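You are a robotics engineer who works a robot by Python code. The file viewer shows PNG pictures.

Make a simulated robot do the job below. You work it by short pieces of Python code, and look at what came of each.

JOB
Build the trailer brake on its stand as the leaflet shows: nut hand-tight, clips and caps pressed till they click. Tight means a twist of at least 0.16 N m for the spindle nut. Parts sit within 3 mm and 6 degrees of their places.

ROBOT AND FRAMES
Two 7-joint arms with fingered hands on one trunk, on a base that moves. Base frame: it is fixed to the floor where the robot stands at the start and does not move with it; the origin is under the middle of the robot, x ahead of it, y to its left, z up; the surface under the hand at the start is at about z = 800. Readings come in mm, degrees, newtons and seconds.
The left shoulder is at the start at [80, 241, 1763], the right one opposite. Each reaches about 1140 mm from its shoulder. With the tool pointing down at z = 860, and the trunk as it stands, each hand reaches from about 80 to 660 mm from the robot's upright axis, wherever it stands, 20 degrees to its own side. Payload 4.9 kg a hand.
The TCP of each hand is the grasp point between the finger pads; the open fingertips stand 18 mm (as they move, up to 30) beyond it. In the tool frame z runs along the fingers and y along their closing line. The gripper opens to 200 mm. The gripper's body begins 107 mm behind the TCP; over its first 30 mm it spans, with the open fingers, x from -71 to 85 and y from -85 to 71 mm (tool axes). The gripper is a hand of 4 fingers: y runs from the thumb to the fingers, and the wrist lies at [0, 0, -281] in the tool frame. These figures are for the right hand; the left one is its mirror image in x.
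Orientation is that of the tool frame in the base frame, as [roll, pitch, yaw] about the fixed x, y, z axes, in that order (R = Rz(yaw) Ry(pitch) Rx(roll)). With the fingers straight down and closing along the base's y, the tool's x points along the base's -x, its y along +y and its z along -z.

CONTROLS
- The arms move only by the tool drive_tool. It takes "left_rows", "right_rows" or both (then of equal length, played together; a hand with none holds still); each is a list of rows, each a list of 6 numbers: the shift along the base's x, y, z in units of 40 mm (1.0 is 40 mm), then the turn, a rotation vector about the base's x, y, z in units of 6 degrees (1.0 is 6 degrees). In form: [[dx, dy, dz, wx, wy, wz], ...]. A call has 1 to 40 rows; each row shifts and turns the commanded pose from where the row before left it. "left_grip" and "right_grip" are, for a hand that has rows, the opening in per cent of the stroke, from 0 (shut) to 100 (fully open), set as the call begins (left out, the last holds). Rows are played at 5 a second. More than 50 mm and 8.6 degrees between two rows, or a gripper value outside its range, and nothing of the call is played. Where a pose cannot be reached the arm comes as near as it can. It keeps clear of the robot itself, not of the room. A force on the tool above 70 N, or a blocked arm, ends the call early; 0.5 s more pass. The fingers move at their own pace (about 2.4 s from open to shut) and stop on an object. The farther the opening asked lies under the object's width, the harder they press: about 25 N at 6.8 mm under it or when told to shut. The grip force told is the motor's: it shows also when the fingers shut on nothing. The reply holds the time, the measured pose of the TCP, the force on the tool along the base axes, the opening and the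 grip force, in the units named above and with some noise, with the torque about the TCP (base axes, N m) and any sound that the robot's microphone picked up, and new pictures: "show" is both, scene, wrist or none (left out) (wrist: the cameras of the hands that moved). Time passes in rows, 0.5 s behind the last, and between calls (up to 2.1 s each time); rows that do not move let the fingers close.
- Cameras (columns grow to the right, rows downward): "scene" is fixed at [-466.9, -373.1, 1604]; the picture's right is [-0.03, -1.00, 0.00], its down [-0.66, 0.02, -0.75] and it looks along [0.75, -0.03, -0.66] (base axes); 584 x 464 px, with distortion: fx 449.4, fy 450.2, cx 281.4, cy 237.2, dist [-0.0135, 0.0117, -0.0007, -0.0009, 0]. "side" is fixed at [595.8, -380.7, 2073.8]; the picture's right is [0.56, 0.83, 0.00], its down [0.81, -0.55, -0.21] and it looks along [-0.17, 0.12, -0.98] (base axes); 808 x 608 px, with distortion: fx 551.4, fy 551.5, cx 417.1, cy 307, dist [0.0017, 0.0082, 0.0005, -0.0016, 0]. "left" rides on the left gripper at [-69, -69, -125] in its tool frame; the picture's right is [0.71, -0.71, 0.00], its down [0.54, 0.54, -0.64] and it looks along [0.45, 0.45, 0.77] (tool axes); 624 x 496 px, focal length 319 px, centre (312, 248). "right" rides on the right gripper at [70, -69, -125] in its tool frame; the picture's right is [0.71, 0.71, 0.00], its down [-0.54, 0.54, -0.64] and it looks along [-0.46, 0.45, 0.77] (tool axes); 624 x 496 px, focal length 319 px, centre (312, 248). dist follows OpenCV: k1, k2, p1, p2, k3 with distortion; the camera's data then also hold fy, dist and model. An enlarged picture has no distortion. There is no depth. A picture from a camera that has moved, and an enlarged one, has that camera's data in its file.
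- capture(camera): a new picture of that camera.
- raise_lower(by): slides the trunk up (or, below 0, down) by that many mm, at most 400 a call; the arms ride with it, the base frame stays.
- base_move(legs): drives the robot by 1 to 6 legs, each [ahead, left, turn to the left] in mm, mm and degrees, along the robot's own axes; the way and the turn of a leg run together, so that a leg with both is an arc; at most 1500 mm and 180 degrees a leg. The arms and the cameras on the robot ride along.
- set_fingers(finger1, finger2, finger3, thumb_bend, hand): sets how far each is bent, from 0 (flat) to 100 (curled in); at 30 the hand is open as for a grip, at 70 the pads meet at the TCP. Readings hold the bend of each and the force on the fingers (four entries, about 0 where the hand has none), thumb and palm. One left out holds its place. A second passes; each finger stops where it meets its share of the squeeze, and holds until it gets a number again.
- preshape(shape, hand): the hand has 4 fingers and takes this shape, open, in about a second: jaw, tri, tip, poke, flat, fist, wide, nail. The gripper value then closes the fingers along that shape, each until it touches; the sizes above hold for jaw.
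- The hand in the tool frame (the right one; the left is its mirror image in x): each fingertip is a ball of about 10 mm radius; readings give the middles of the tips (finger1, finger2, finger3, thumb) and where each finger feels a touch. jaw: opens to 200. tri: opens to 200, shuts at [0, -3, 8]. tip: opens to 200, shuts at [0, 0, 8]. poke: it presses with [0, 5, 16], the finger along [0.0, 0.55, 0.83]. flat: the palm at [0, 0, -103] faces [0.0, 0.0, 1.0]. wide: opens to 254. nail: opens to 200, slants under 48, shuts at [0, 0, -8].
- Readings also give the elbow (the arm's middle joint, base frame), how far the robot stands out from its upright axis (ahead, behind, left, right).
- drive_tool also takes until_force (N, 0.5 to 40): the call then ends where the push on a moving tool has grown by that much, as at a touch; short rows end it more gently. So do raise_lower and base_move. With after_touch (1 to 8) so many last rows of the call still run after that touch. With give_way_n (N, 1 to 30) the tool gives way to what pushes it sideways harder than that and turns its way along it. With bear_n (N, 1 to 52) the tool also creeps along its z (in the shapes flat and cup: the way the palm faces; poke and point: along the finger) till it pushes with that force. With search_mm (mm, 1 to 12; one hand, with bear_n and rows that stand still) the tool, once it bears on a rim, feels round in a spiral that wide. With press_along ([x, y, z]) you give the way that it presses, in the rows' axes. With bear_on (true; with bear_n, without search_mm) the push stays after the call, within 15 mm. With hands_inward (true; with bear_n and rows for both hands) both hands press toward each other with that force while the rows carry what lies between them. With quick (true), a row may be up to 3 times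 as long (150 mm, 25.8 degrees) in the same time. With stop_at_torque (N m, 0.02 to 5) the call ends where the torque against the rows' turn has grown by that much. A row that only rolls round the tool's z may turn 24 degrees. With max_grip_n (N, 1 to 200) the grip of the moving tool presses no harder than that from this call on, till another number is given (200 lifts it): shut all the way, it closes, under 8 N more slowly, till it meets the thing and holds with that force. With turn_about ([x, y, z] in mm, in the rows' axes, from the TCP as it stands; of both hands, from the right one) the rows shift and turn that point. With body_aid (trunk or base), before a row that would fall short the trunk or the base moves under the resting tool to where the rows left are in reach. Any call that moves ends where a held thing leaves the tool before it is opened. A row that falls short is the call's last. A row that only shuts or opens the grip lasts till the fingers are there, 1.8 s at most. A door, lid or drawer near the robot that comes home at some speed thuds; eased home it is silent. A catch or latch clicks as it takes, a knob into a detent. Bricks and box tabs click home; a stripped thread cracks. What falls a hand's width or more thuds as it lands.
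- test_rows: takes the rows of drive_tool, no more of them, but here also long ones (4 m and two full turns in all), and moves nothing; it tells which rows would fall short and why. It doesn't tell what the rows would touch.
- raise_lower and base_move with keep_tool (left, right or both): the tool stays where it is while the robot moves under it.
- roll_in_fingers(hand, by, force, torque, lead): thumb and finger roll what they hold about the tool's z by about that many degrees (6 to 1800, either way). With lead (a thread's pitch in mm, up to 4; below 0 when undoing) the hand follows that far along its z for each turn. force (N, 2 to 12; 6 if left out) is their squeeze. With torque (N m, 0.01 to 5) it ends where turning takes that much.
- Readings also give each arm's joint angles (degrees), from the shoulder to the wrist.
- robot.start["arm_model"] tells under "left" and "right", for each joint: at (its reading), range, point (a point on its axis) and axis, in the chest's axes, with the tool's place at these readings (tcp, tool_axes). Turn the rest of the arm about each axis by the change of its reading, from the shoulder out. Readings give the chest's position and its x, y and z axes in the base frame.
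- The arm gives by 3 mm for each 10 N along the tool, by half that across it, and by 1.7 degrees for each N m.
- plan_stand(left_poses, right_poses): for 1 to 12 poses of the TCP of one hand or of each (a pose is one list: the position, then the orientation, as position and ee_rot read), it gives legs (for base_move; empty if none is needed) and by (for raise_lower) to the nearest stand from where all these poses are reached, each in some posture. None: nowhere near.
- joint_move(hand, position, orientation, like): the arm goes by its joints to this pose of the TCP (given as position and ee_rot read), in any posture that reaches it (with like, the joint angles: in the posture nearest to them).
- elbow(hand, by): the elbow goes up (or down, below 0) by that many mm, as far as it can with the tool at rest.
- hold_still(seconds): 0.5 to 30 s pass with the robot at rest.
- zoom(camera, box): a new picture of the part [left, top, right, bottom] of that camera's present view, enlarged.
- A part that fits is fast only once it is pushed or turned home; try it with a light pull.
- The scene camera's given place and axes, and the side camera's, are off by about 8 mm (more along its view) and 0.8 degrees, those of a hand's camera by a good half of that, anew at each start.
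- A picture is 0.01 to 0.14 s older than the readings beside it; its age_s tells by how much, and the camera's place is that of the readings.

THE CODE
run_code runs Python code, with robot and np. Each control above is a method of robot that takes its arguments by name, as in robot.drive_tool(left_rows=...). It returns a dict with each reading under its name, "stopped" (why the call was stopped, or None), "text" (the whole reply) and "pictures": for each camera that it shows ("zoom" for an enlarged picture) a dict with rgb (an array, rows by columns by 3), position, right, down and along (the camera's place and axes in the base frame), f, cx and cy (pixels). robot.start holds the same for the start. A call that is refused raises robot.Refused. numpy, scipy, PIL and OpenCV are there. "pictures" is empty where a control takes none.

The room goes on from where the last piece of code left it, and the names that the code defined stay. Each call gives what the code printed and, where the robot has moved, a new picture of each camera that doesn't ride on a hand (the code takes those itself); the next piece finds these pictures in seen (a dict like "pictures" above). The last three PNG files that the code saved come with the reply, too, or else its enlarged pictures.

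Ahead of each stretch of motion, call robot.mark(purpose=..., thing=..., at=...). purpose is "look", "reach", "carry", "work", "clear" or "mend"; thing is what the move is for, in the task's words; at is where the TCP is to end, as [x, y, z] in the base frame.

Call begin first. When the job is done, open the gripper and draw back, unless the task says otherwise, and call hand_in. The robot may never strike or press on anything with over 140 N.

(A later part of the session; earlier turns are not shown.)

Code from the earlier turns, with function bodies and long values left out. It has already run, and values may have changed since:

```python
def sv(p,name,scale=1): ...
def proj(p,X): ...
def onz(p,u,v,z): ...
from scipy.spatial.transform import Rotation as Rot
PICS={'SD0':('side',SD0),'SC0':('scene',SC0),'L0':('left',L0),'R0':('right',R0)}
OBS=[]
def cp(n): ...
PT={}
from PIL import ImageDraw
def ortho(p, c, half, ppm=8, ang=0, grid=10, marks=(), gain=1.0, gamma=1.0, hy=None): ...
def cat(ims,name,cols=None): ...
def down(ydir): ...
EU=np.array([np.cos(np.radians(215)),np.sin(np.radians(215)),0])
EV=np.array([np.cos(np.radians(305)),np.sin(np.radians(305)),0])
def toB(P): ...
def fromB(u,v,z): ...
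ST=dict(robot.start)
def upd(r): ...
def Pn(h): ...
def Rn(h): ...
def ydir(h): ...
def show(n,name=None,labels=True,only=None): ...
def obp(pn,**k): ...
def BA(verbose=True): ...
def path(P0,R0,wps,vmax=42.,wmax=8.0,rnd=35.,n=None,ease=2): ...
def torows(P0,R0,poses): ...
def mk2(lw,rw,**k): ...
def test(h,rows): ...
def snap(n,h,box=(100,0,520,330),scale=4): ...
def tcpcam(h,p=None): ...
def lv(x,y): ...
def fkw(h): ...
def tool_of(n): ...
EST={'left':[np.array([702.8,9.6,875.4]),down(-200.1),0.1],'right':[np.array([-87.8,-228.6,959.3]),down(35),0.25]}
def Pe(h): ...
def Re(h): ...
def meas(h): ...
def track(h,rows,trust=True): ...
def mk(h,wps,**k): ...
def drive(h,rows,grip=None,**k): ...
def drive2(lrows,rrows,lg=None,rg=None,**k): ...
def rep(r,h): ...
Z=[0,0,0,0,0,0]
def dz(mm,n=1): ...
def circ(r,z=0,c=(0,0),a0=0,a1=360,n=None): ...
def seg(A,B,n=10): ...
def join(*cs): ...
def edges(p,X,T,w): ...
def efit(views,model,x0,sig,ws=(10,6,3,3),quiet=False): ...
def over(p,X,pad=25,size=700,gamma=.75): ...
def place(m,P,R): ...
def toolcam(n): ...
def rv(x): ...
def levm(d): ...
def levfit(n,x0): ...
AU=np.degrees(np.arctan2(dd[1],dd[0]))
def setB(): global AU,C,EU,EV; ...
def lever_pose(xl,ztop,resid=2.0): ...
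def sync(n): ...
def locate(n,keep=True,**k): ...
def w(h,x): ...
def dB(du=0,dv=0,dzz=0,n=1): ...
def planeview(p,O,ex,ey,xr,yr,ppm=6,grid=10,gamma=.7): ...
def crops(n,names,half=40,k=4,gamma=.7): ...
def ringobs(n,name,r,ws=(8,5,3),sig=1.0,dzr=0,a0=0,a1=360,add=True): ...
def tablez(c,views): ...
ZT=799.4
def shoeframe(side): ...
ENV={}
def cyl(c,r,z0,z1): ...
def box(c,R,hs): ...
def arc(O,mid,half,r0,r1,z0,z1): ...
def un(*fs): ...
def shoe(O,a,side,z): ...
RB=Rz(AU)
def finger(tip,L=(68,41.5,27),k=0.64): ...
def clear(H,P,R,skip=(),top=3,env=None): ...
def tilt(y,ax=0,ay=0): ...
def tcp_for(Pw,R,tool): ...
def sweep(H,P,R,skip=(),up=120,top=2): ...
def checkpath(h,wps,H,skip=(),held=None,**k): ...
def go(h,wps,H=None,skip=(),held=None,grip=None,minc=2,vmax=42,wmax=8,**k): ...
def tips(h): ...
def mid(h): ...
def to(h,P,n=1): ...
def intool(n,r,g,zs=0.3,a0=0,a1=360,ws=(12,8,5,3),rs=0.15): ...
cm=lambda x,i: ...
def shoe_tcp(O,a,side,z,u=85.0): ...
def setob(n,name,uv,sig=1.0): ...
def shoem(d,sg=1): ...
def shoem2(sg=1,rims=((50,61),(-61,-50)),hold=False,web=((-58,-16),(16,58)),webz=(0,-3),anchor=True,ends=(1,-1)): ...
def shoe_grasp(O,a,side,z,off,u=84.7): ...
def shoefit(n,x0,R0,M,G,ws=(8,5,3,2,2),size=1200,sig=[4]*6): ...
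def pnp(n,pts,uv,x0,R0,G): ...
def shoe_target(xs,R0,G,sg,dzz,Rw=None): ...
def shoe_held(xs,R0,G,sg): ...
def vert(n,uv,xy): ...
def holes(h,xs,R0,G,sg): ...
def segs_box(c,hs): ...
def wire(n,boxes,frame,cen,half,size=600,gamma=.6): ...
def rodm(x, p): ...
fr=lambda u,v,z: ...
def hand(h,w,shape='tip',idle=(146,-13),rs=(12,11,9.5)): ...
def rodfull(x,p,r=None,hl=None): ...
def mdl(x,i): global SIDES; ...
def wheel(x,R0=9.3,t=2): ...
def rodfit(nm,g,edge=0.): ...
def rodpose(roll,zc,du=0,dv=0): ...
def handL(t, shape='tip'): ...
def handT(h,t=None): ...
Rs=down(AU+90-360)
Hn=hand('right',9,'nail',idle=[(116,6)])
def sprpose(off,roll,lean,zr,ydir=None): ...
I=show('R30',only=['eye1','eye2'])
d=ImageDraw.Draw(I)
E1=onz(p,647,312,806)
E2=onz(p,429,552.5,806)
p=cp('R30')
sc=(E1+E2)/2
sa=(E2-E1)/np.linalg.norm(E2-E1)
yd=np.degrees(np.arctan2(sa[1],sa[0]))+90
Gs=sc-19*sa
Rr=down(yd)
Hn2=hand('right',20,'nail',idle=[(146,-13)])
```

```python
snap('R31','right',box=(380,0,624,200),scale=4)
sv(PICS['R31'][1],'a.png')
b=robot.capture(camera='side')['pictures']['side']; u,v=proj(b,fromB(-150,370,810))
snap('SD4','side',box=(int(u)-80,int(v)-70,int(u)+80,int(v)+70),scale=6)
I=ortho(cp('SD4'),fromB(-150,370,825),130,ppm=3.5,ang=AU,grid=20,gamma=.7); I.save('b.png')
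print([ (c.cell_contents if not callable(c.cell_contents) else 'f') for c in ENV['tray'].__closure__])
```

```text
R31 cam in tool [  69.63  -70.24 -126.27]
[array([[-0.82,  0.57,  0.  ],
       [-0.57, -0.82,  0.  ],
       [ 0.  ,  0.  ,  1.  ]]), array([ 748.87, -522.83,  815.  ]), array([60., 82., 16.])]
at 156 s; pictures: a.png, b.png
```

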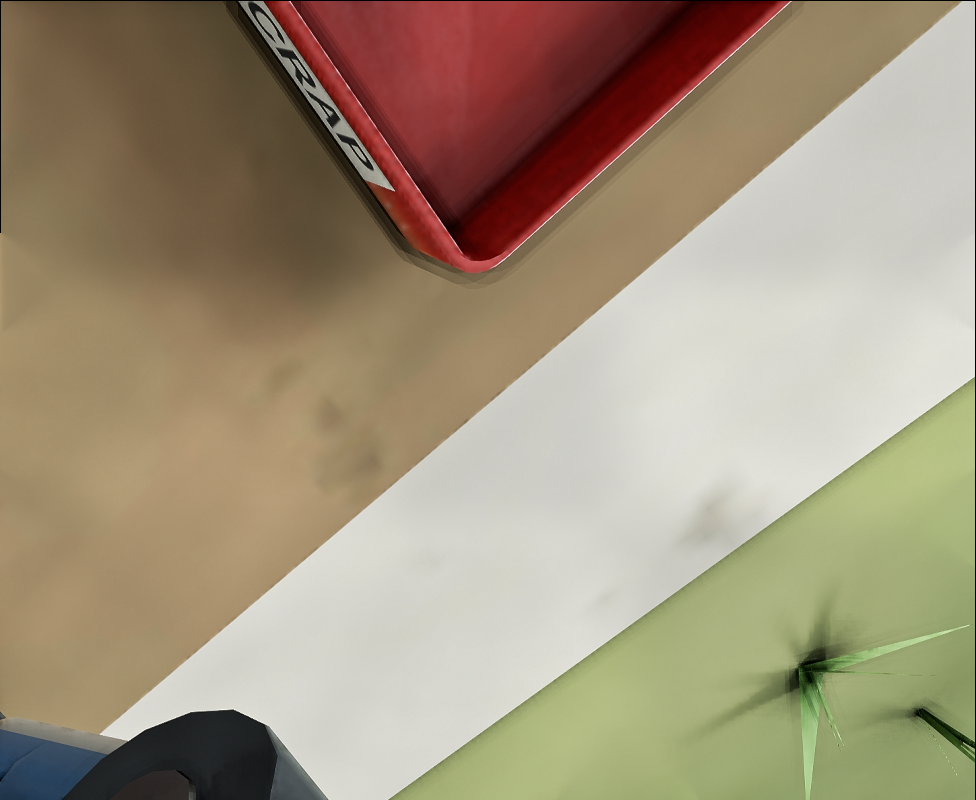

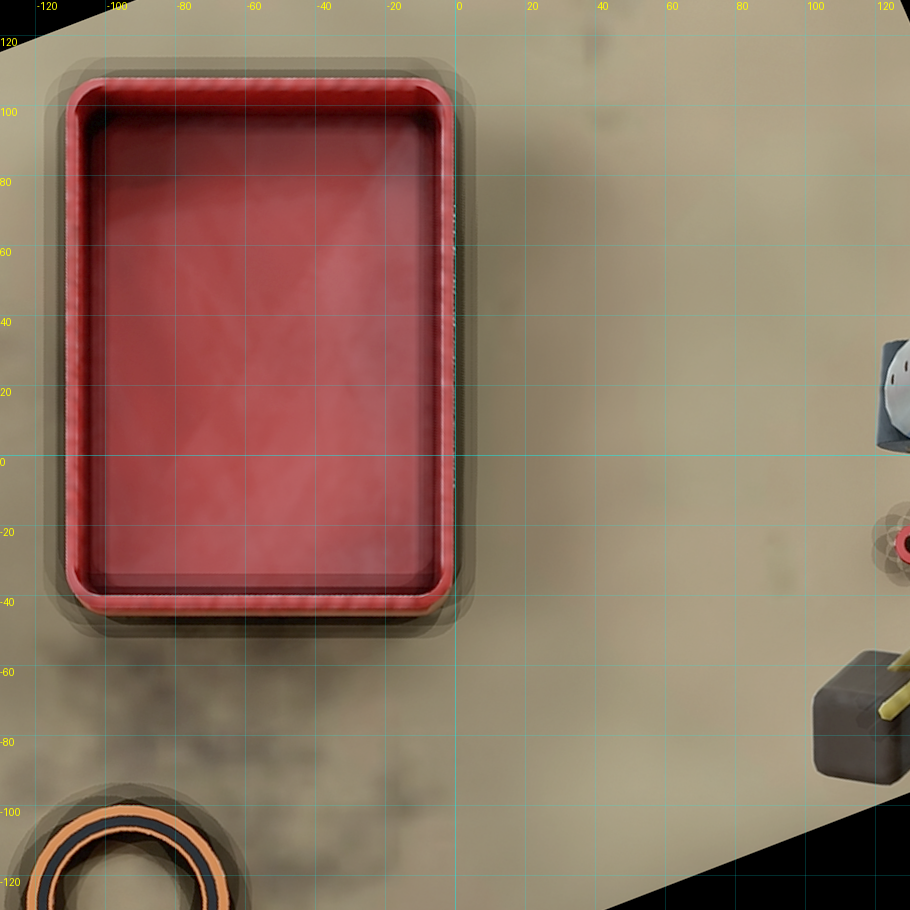

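```python
ENV['tray']=box(fromB(-205.7,401,813),RB,[55.2,77,13.5])
ENV['fin']=box(fromB(181,290,900),RB,[3,50,100])
robot.mark(purpose='reach',thing='return spring',at=Gs.round().tolist())
r=upd(robot.preshape(shape='nail',hand='right')); rep(r,'right')
print(clear(handT('right'),Pe('right')-[0,0,105],Re('right')))
```

```text
right t=156.9 P [ 537.6 -591.9 1103.5] rot [179.8, 0.1, 31.1] F [-0.1, 0.1, 0.5] T [0.03, -0.01, 0.0] w 189.6 gf 0.2 ff [0.1, 0.0, 0.0, 0.1, 0.0, 0.0] 
    q [-7.2, 36.4, -6.5, 69.0, 3.8, -105.0, 17.8] tips [[142.0, -0.4, -9.5], [-0.2, 106.4, 8.8], [-140.9, -0.1, -8.3], [0.5, -108.0, 9.7]] chest 1653.8
[(8.5, 'leaflet', 'b'), (19.4, 'fin', 'bn'), (142.9, 'dust', 'th')]
at 157 s; pictures: scene, side
```

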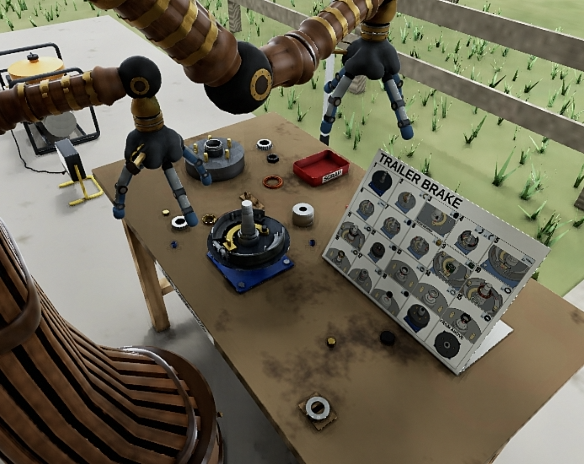

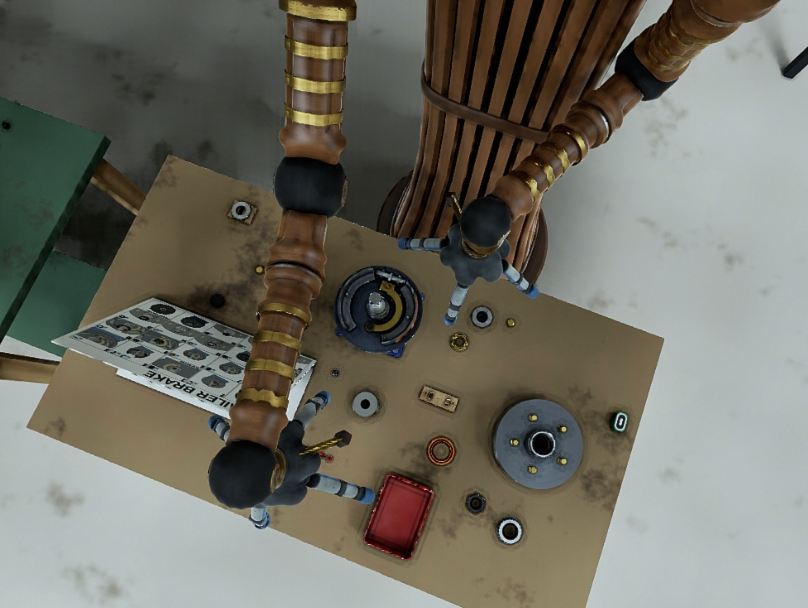

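```python
Pr=Gs+EU*1.5; Pr[2]=957
wr=[(Pe('right')+EV*9+[0,0,-35],Rr),(Pr,Rr)]
Hn2=hand('right',20,'nail',idle=[(146,-13)])
checkpath('right',wr,Hn2); checkpath('right',wr,hand('right',150,'nail'))
rr=mk('right',wr,vmax=24); test('right',rr)
lr=mk('left',[(np.array([*PT['sprL'][:2],962.]),Rs)],n=len(rr))
r=drive2(lr,rr,lg=11,rg=10)
print(clear(handT('right'),Pe('right')-[0,0,120],Re('right')),clear(handT('left'),Pe('left')-[0,0,120],Re('left')))
```

```text
path 6 rows [(14.1, 'fin', '-xn', 4), (18.4, 'leaflet', '-x', 2), (134.4, 'tray', '+x', 5), (143.4, 'spring', 'thn', 5)]
path 6 rows [(14.1, 'fin', '-xn', 4), (18.4, 'leaflet', '-x', 2), (106.3, 'dust', 'thn', 5), (134.4, 'tray', '+x', 5)]
9 rows: every row is in reach
right fingertips at the last pose, as now bent (base frame): [[664.0, -525.0, 966.0], [602.0, -693.0, 949.0], [421.0, -678.0, 970.0], [485.0, -507.0, 948.0]]
left t=159.4 P [ 407.5 -115.   960.5] rot [179.7, -0.1, 34.9] F [0.2, -1.2, -0.9] T [0.02, 0.02, -0.02] w 55.8 gf 0.1 ff [0.0, 0.1, 0.0, 0.0, 0.0, 0.0] 
    q [-4.2, -23.9, -22.6, 119.8, -9.3, -97.2, 23.3] tips [[-145.6, -0.2, -13.1], [0.2, 31.7, -7.1], [139.4, 0.2, -9.0], [-0.3, -45.2, 6.4]] chest 1653.8
right t=159.4 P [ 544.7 -600.1  954.4] rot [-179.9, 0.3, 32.1] F [0.1, 0.4, 1.2] T [-0.02, -0.02, -0.03] w 59.2 gf 0.0 ff [0.0, 0.0, 0.0, 0.1, 0.0, 0.0] 
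    q [-8.2, 39.4, -6.5, 43.0, 3.9, -82.2, 16.1] tips [[144.9, 0.2, -12.2], [-0.2, 32.5, -7.2], [-146.4, -0.4, -12.8], [-0.1, -45.2, 6.0]] chest 1653.8
   | left joints allow a turn about the tool's z of: [240.0, -20.0] | right joints allow a turn about the tool's z of: [170.0, -200.0]
   est left [ 406.88 -114.11  961.68] meas [ 406.95 -114.58  961.11] rot err [-0.15 -0.24  0.07]
   est right [ 544.74 -600.23  955.88] meas [ 545.22 -600.44  954.78] rot err [-0.13  0.21  0.13]
[(14.0, 'fin', 'bn'), (15.3, 'tray', 'a'), (18.5, 'table', 'thn')] [(22.1, 'plate', 'a'), (23.7, 'table', 'thn'), (32.4, 'sprL', 'f2n')]
at 160 s; pictures: scene, side
```

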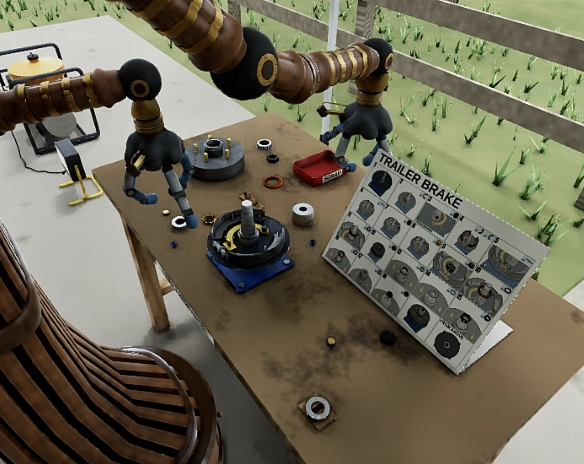

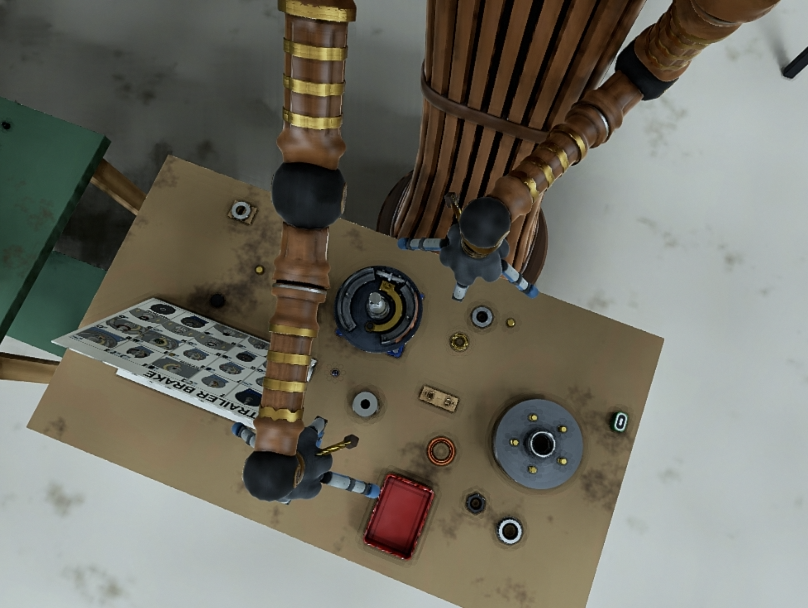

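```python
def trunk(by,**k):
    c0=ST['chest position'][2]; r=upd(robot.raise_lower(by=by,**k)); rep(r,'both')
    for h in('left','right'):
        P,R=meas(h); Pp=EST[h][0]+[0,0,0 if k.get('keep_tool') in(h,'both') else by]
        EST[h]=[(P+Pp)/2 if np.linalg.norm(P-Pp)<2 else P,EST[h][1] if np.degrees(Rot.from_matrix(R@EST[h][1].T).magnitude())<.6 else R,0.2]; print('  est',h,EST[h][0],'meas',P)
    return r
r=trunk(-120)
snap('R32','right',box=(190,70,450,310),scale=4); show('R32','a.png',only=['eye1','eye2'])
snap('L21','left',box=(230,100,400,270),scale=4); show('L21','b.png',only=['sprL'])
```

```text
left t=162.1 P [ 405.3 -114.8  841.2] rot [179.7, -0.1, 34.9] F [0.5, 0.0, -1.4] T [0.01, 0.03, -0.04] w 21.6 gf 0.1 ff [0.0, 0.1, 0.1, 0.0, 0.0, 0.0] 
    q [-4.2, -23.9, -22.7, 120.0, -9.3, -97.4, 23.3] tips [[-145.6, -0.2, -13.1], [0.2, 20.2, -8.2], [144.2, -0.4, -10.2], [0.3, -21.3, -7.5]] chest 1533.0
right t=162.1 P [ 544.  -600.9  837.6] rot [180.0, 0.3, 32.1] F [0.4, 0.5, 0.0] T [-0.01, 0.03, 0.0] w 19.6 gf 0.0 ff [0.0, 0.0, 0.0, 0.0, 0.0, 0.0] 
    q [-8.1, 39.3, -6.7, 43.3, 4.0, -82.4, 16.1] tips [[144.9, 0.2, -12.2], [-0.4, 18.4, -8.2], [-143.9, 0.8, -10.7], [0.8, -20.7, -8.6]] chest 1533.0
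  est left [ 406.46 -114.13  841.46] meas [ 406.04 -114.15  841.25]
  est right [ 544.61 -600.53  836.31] meas [ 544.48 -600.83  836.74]
R32 cam in tool [  70.21  -69.11 -123.17]
L21 cam in tool [ -67.49  -69.38 -125.08]
at 162 s; pictures: scene, side, a.png, b.png
```

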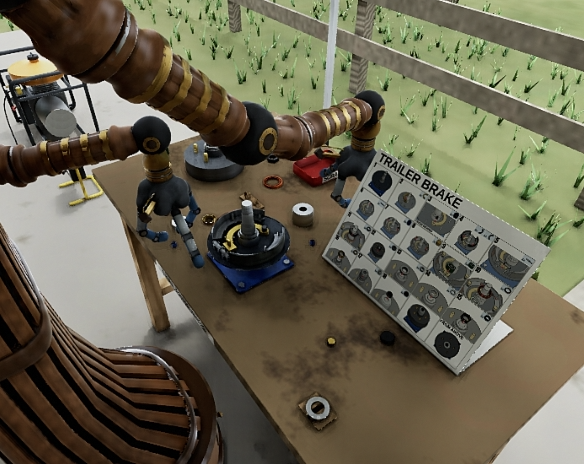

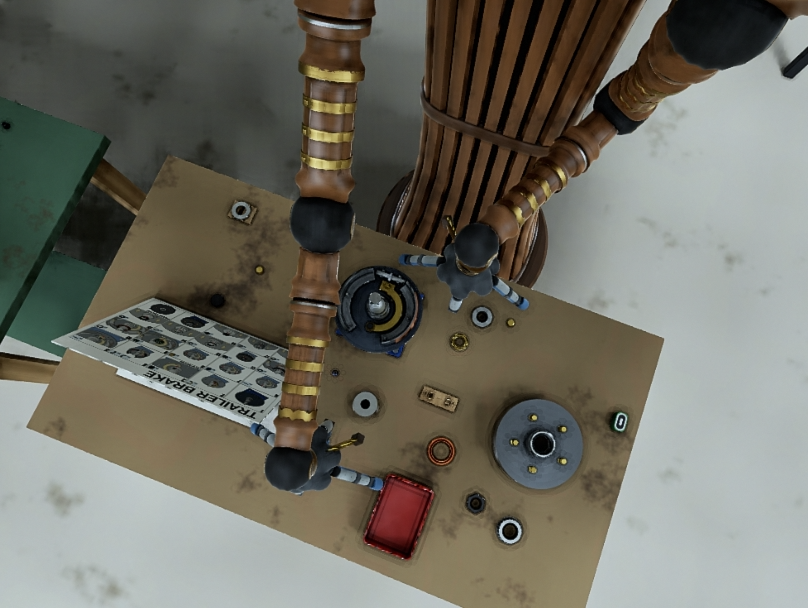

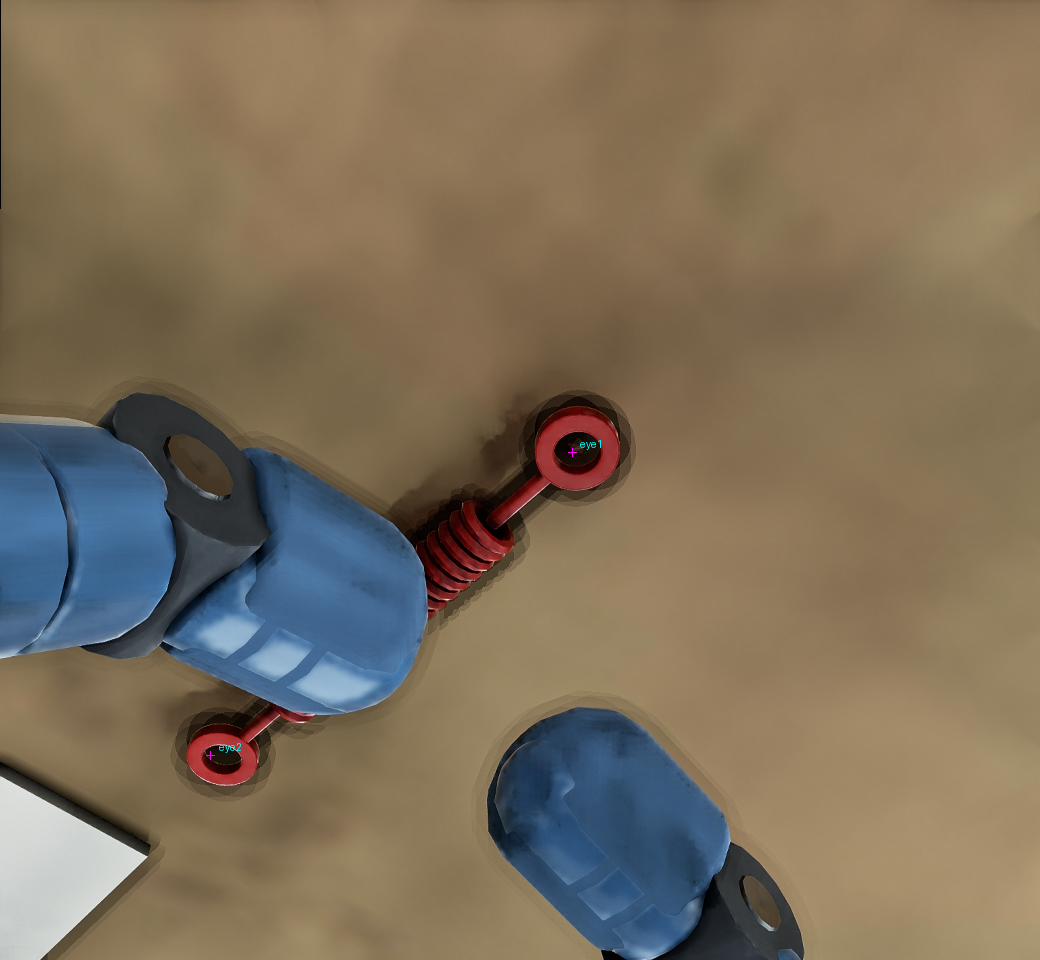

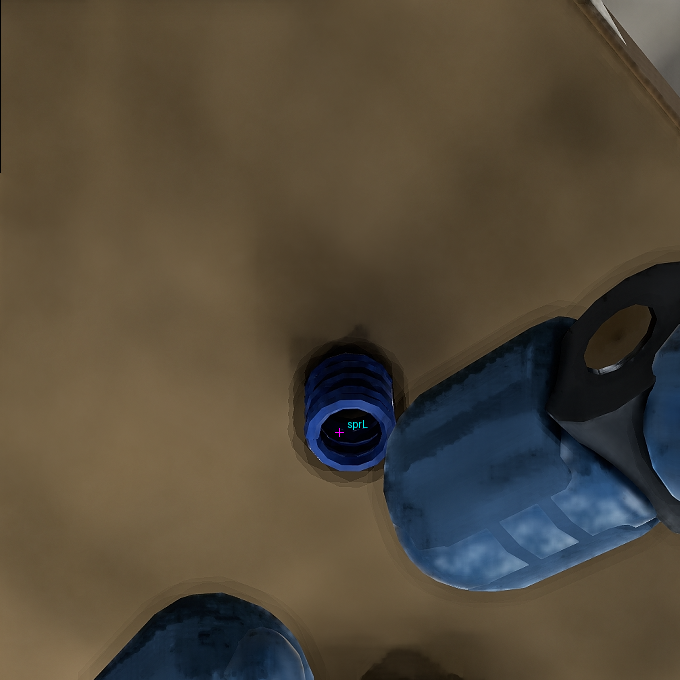

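```python
q=toolcam('R32'); zt=Pe('right')[2]-806
g1=onz(q,577,454,zt); g2=onz(q,222,759,zt); print(g1,g2,np.linalg.norm(g1-g2))
def eyem(x,i):
    return join(circ(x[4],x[6],x[0:2],n=50),circ(x[5],x[6],x[0:2],n=30),circ(x[4],x[6],x[2:4],n=50),circ(x[5],x[6],x[2:4],n=30))
x=efit([q],eyem,[*g1[:2],*g2[:2],6.6,3.6,zt],[2,2,2,2,.5,.5,.01],ws=(5,4,3)); print('len',np.hypot(x[0]-x[2],x[1]-x[3]))
A=over(q,eyem(x,0)[0][:80],pad=25,size=450); B_=over(q,eyem(x,0)[0][80:],pad=25,size=450)
XE=x.copy()
q2=toolcam('L21'); zl=Pe('left')[2]-812.5
g=onz(q2,351,434,zl); xs,im=intool('L21',6.0,g,ws=(6,4,3),rs=2); print(xs)
cat([A,B_,im],'a.png')
```

```text
[22.7  -0.54 30.31] [-56.77  -0.96  30.31] 79.47078236889587
fit [ 22.82  -0.64 -56.95  -0.94   5.84   3.23  30.31] med res 0.13
len 79.7657300363955
fit [ 0.91 -0.07 28.96  5.72] med res 0.69
[ 0.91 -0.07 28.96]
at 162 s; pictures: a.png
```

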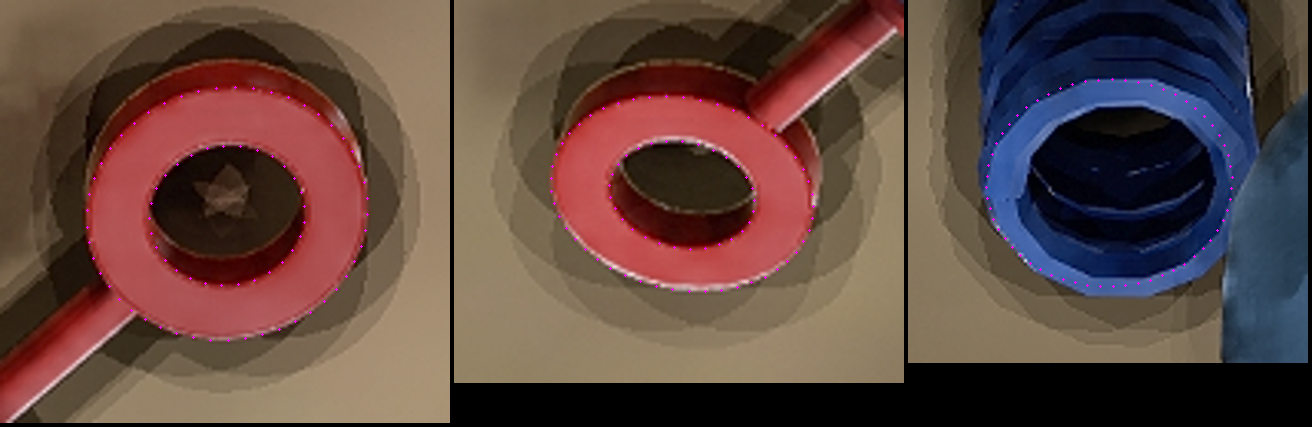

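```python
p=cp('L19')
for nm,a,b in(('holdL',(897,850),(925,850)),('ancL',(671,890),(694,890))):
    X=PT[nm]-[0,0,6]; print(nm,(b[0]-a[0])*((X-p['position'])@p['along'])/p['f']*np.cos(np.arctan((X-p['position'])@p['right']/((X-p['position'])@p['along']))))
cat(crops('L19',['ancL','holdL'],half=35,k=7),'a.png')
Hn2=hand('right',7,'nail',idle=[(146,-13)]); Hn=hand('right',7,'nail',idle=[(116,6)])
for off in(18,):
 for zc in(885.5,888,891):
  for roll in(0,5,10):
    o=[]
    for lean in(10,15,20,25,30):
        R=rv(EU*-roll)@rv(EV*-lean)@down(AU+90); P=tcp_for(fromB(-off,59.5,zc),R,[0,0,-2]); c=clear(Hn2,P,R,top=2); o.append('%d:%.1f%s/%.1f%s'%(lean,c[0][0],c[0][1][:4],c[1][0],c[1][1][:5]))
    print(zc,roll,o)
print(ST['right_bend'])
```

```text
holdL 4.796814974564565
ancL 5.053347404291515
885.5 0 ['10:-4.1spin/3.6clip', '15:-2.4spin/3.9lever', '20:-1.6spin/3.6lever', '25:-0.8spin/3.3lever', '30:-0.3spin/3.1lever']
885.5 5 ['10:-3.4spin/3.9clip', '15:-1.0spin/4.3lever', '20:-0.1spin/4.0lever', '25:0.5spin/3.8lever', '30:1.1spin/3.5lever']
885.5 10 ['10:-1.9spin/4.3clip', '15:0.2spin/4.8clip', '20:2.2spin/4.6lever', '25:2.6spin/4.3lever', '30:3.0spin/4.1lever']
888 0 ['10:-4.1spin/4.4clip', '15:-1.8spin/4.8clip', '20:-1.1spin/5.3clip', '25:-0.5spin/5.5lever', '30:0.2spin/5.3lever']
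888 5 ['10:-3.2spin/4.9clip', '15:-1.0spin/5.3clip', '20:0.9spin/5.8clip', '25:1.4spin/6.1lever', '30:1.8spin/5.8lever']
888 10 ['10:-1.5spin/5.5clip', '15:0.4spin/5.9clip', '20:2.4spin/6.3clip', '25:3.9spin/6.6clip', '30:4.2spin/6.4lever']
891 0 ['10:-4.1spin/5.8clip', '15:-1.7spin/6.2clip', '20:0.0spin/6.6clip', '25:0.5spin/6.7clip', '30:1.0spin/6.7clip']
891 5 ['10:-3.0spin/6.5clip', '15:-0.9spin/6.8clip', '20:1.3spin/6.7clip', '25:3.0spin/6.8clip', '30:3.3spin/6.8clip']
891 10 ['10:-0.7spin/6.9clip', '15:0.9spin/6.9clip', '20:2.5spin/6.9clip', '25:4.0spin/6.9clip', '30:5.4spin/7.0clip']
[0.0, 72.0, 0.0, 61.0]
at 162 s; pictures: a.png
```

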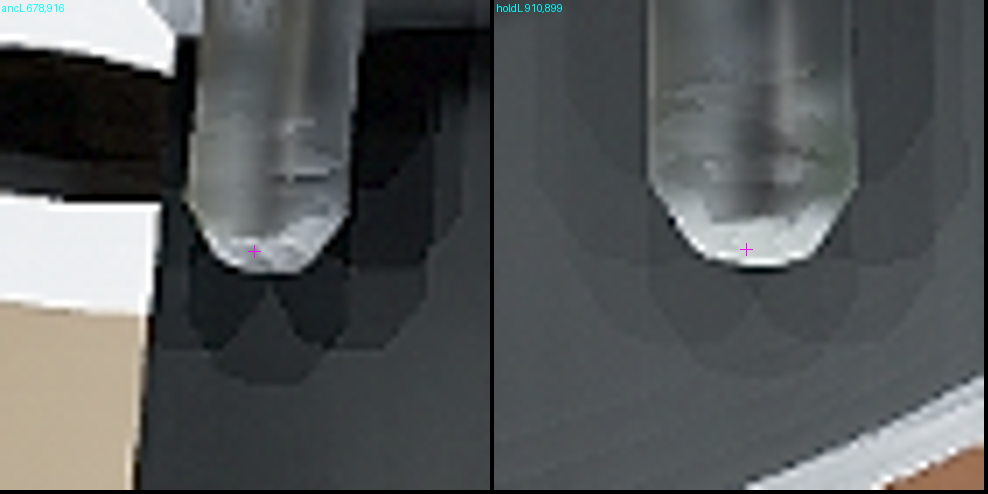

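```python
dl=Re('left')@np.array([0.9,0.3,0]); dr=Re('right')@np.array([0.0,0.6,0])
Rl=Re('left'); 
zr=Pe('right')[2]-(ZT+2); zl=Pe('left')[2]-(ZT+5); print(zr,zl)
def rows_down(d,dzs): return [[*(d/40*(1 if i==0 else 0))[:2].tolist(),-z/40,0,0,0] for i,z in enumerate(dzs)]
a=[12,10,5,4,2,2,2]
lr=rows_down(dl,[13,11,5,4,2.5,1,0]); rr=rows_down(dr,a)
r=drive2(lr,rr,until_force=2.5)
snap('R33','right',box=(190,130,450,370),scale=4); show('R33','a.png',only=['eye1','eye2'])
snap('L22','left',box=(230,150,400,320),scale=4); show('L22','b.png',only=['sprL'])
```

```text
34.90870464803163 37.063897812072014
left t=164.8 P [ 406.8 -114.1  803.9] rot [179.7, -0.1, 34.9] F [0.9, 0.3, 0.3] T [-0.02, 0.01, -0.02] w 21.6 gf 0.1 ff [0.1, 0.1, 0.1, 0.0, 0.0, 0.0] 
    q [-4.0, -23.9, -21.9, 115.0, -9.0, -92.3, 23.2] tips [[-145.6, -0.2, -13.1], [0.2, 20.2, -8.2], [144.2, -0.4, -10.2], [0.3, -21.3, -7.5]] chest 1532.9
right t=164.8 P [ 544.4 -601.3  802.7] rot [180.0, 0.3, 32.1] F [0.0, 0.3, 0.4] T [-0.03, 0.0, 0.01] w 19.6 gf 0.0 ff [0.0, 0.1, 0.0, 0.0, 0.3, 0.0] 
    q [-8.7, 42.1, -6.5, 33.3, 4.3, -75.2, 15.8] tips [[144.9, 0.2, -12.2], [-0.4, 18.4, -8.2], [-143.9, 0.8, -10.7], [0.8, -20.7, -8.6]] chest 1532.9
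STOPPED stopped in row 7 (right hand): the force on the tool changed by as much as was asked; the commanded pose now lies on the row's line, as far along as the tool got
   | left joints allow a turn about the tool's z of: [240.0, -20.0] | right joints allow a turn about the tool's z of: [160.0, -200.0] | stopped in row 7 (right hand): the force on the tool changed by as much as was asked; the commanded pose now lies on the row's line, as far along as the tool got
   est left [ 406.95 -113.84  804.24] meas [ 406.95 -113.84  804.24] rot err [-0.14 -0.29  0.04]
   est right [ 544.75 -599.96  802.19] meas [ 544.75 -599.96  802.19] rot err [-0.15  0.2   0.08]
R33 cam in tool [  71.09  -71.27 -124.07]
L22 cam in tool [ -69.01  -69.47 -125.59]
at 165 s; pictures: scene, side, a.png, b.png
```

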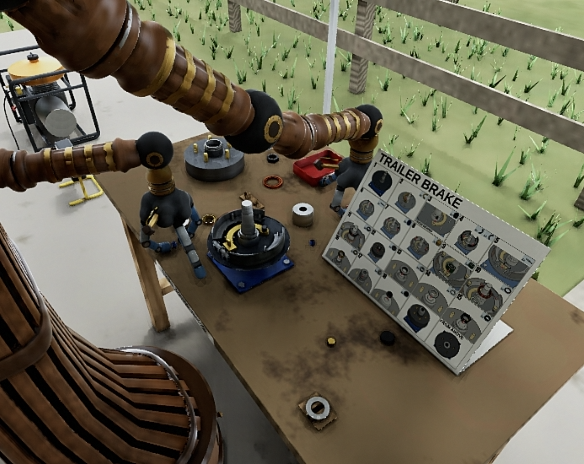

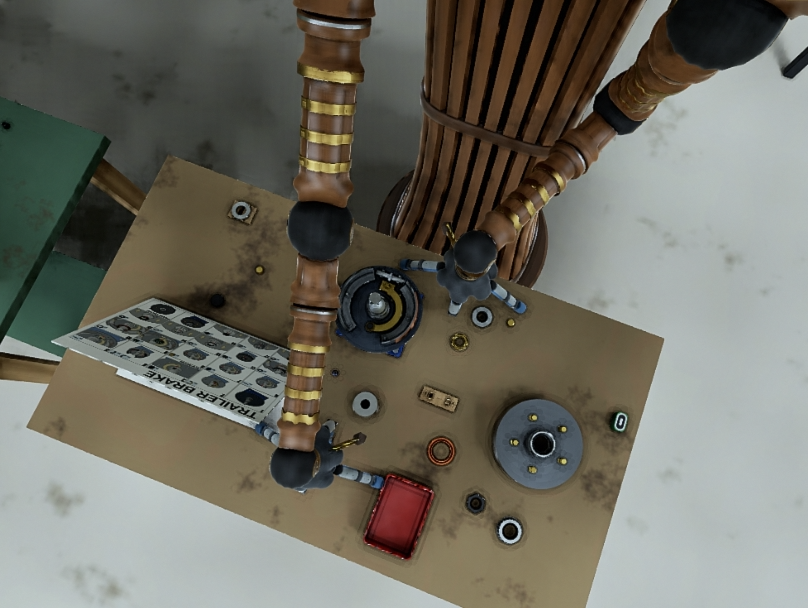

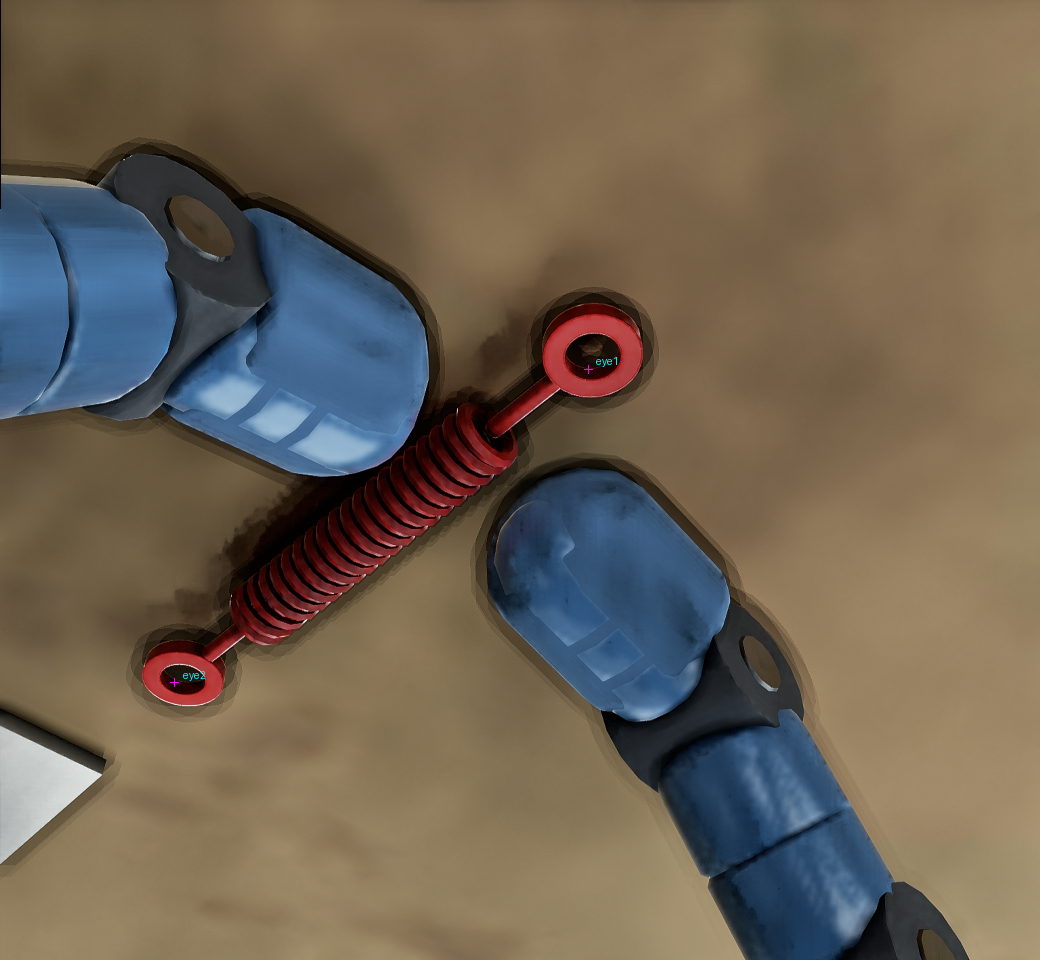

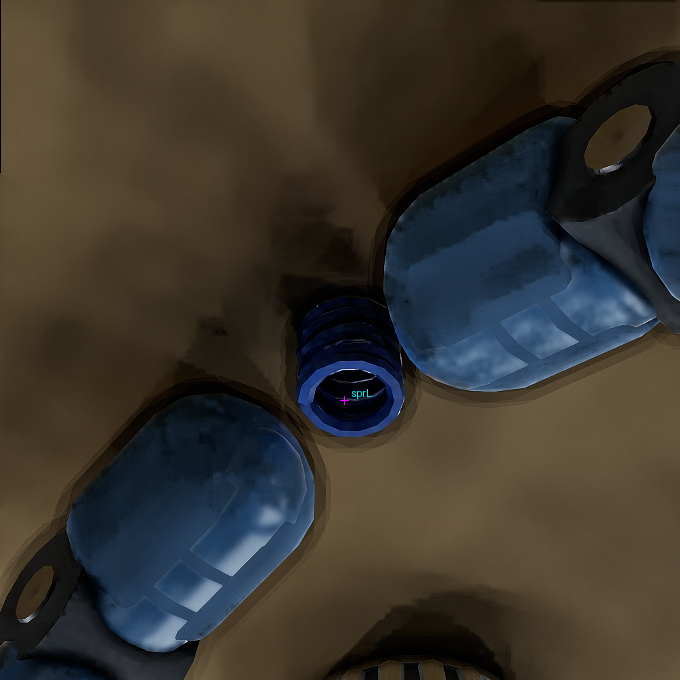

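```python
r=drive('right',[Z]*4,grip=0,max_grip_n=6,bear_n=3)
snap('R34','right',box=(190,130,450,370),scale=4); show('R34','a.png',only=['eye1','eye2'])
```

```text
right t=166.5 P [ 545.7 -601.   805.8] rot [179.8, 0.3, 32.1] F [0.1, 0.5, 10.4] T [0.1, -0.1, 0.01] w 5.3 gf 6.4 ff [5.5, 4.1, 4.1, 0.0, 4.4, 0.1] 
    q [-8.8, 42.4, -6.5, 33.3, 4.2, -75.3, 15.9] tips [[133.0, -0.4, -2.9], [0.1, 10.4, -9.6], [-136.3, -0.1, -5.2], [0.5, -11.7, -8.4]] chest 1533.0
   | left_mean force: [-0.11, -0.18, 0.03] | right_mean force: [-0.73, -0.31, 7.11] | right_touch: [[134.6, 0.5, 5.8], [-1.5, 4.3, -1.9], [-135.5, 0.7, 2.2], [-1.4, -4.6, -1.1]] | right joints allow a turn about the tool's z of: [160.0, -200.0]
   est right [ 546.46 -600.55  805.87] meas [ 546.46 -600.55  805.87] rot err [-0.31  0.13  0.1 ]
R34 cam in tool [  70.94  -69.28 -125.22]
at 166 s; pictures: scene, side, a.png
```

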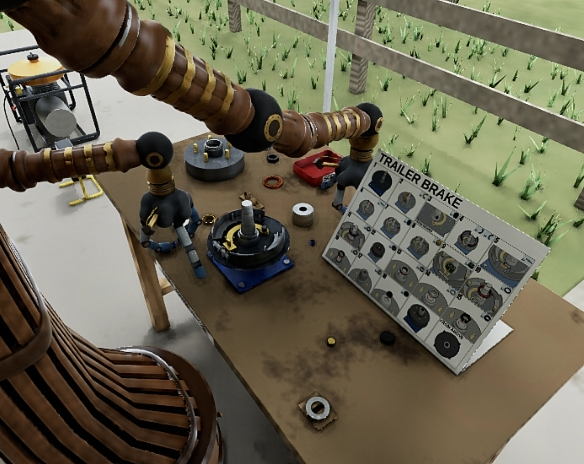

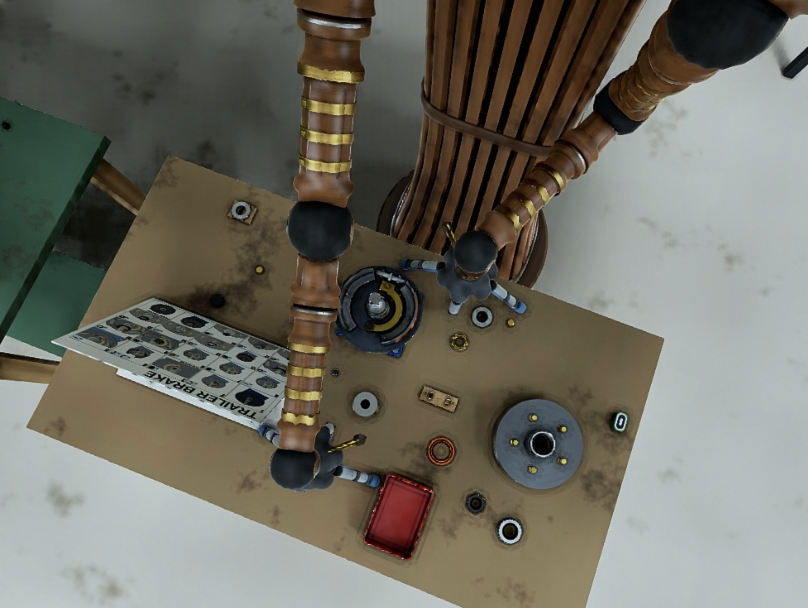

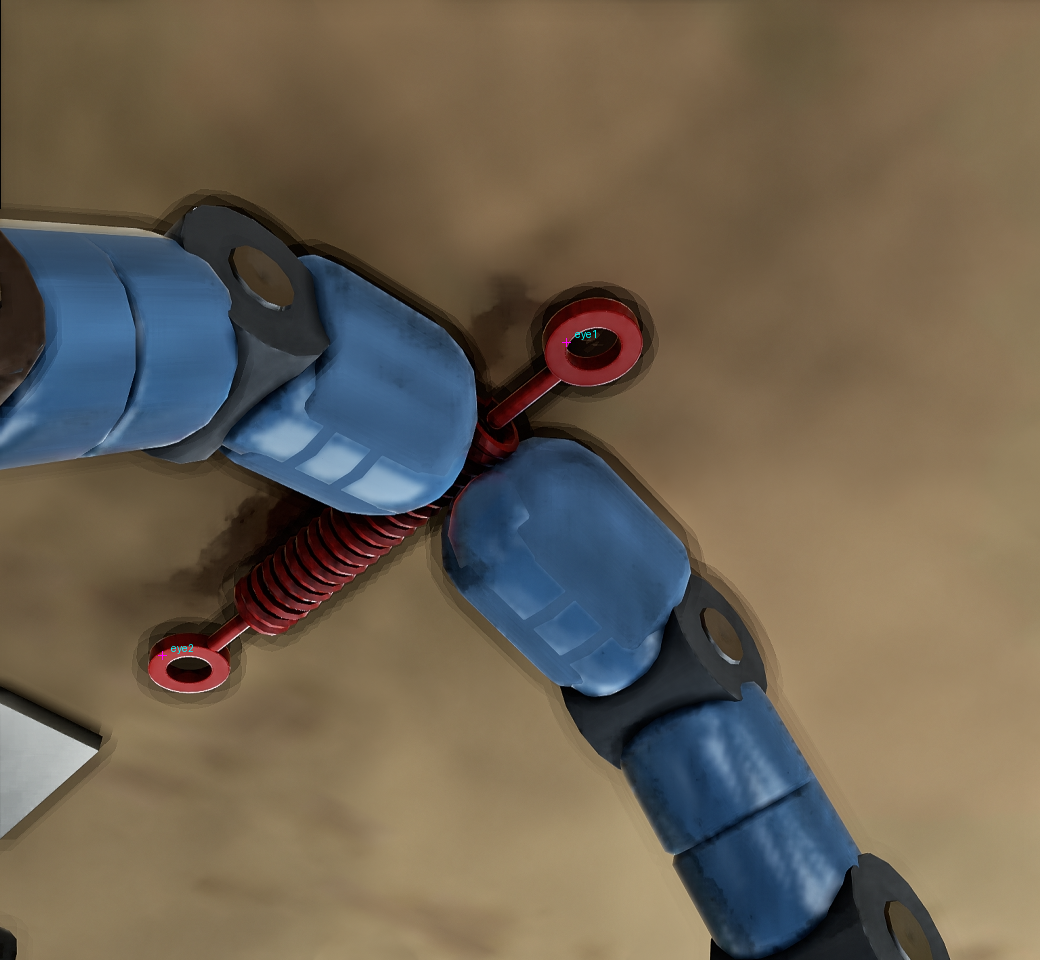

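```python
robot.mark(purpose='carry',thing='return spring',at=fromB(-18,59.5,900).round().tolist())
rr=[[0,0,z/40,0,0,0] for z in(4,6,8,8,8,6)]
r=drive2([Z]*6,rr,lg=0,max_grip_n=6)
snap('R35','right',box=(190,130,450,370),scale=4); show('R35','a.png',only=['x'])
snap('L23','left',box=(230,150,400,320),scale=4); show('L23','b.png',only=['x'])
```

```text
left t=168.2 P [ 407.8 -114.8  807.5] rot [179.5, -0.2, 34.9] F [-0.6, 0.0, 6.6] T [0.04, -0.07, -0.04] w 10.1 gf 6.1 ff [2.9, 4.7, 3.6, 0.0, 4.8, 0.0] 
    q [-4.0, -23.9, -22.0, 115.2, -9.1, -92.5, 23.3] tips [[-130.8, 0.0, -2.3], [0.0, 14.5, -9.4], [130.3, 0.5, -0.3], [-0.6, -14.1, -7.9]] chest 1533.0
right t=168.2 P [ 543.  -600.1  840.9] rot [179.9, 0.2, 32.1] F [-0.4, -0.3, -0.2] T [-0.02, -0.02, -0.01] w 4.0 gf 6.2 ff [0.0, 4.1, 0.1, 0.0, 4.7, 0.1] 
    q [-8.1, 39.0, -6.5, 44.5, 3.9, -83.2, 16.0] tips [[122.7, 0.1, 3.6], [-0.1, 11.5, -8.6], [-120.5, -0.2, 4.6], [0.1, -11.4, -7.9]] chest 1533.0
   | left_touch: [[-131.4, 0.2, 6.2], [1.1, 6.8, -9.2], [129.6, -0.3, 7.3], [-0.9, -5.3, -8.3]] | right_touch: [-, [-1.0, 3.9, -0.2], -, [-1.1, -5.5, -0.9]] | left joints allow a turn about the tool's z of: [240.0, -20.0] | right joints allow a turn about the tool's z of: [170.0, -200.0]
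   est left [ 407.76 -114.57  807.37] meas [ 407.76 -114.57  807.37] rot err [-0.25 -0.4   0.03]
   est right [ 543.87 -600.13  840.62] meas [ 543.87 -600.13  840.62] rot err [-0.21  0.11  0.1 ]
R35 cam in tool [  70.74  -68.46 -124.37]
L23 cam in tool [ -69.01  -69.43 -124.95]
at 168 s; pictures: scene, side, a.png, b.png
```

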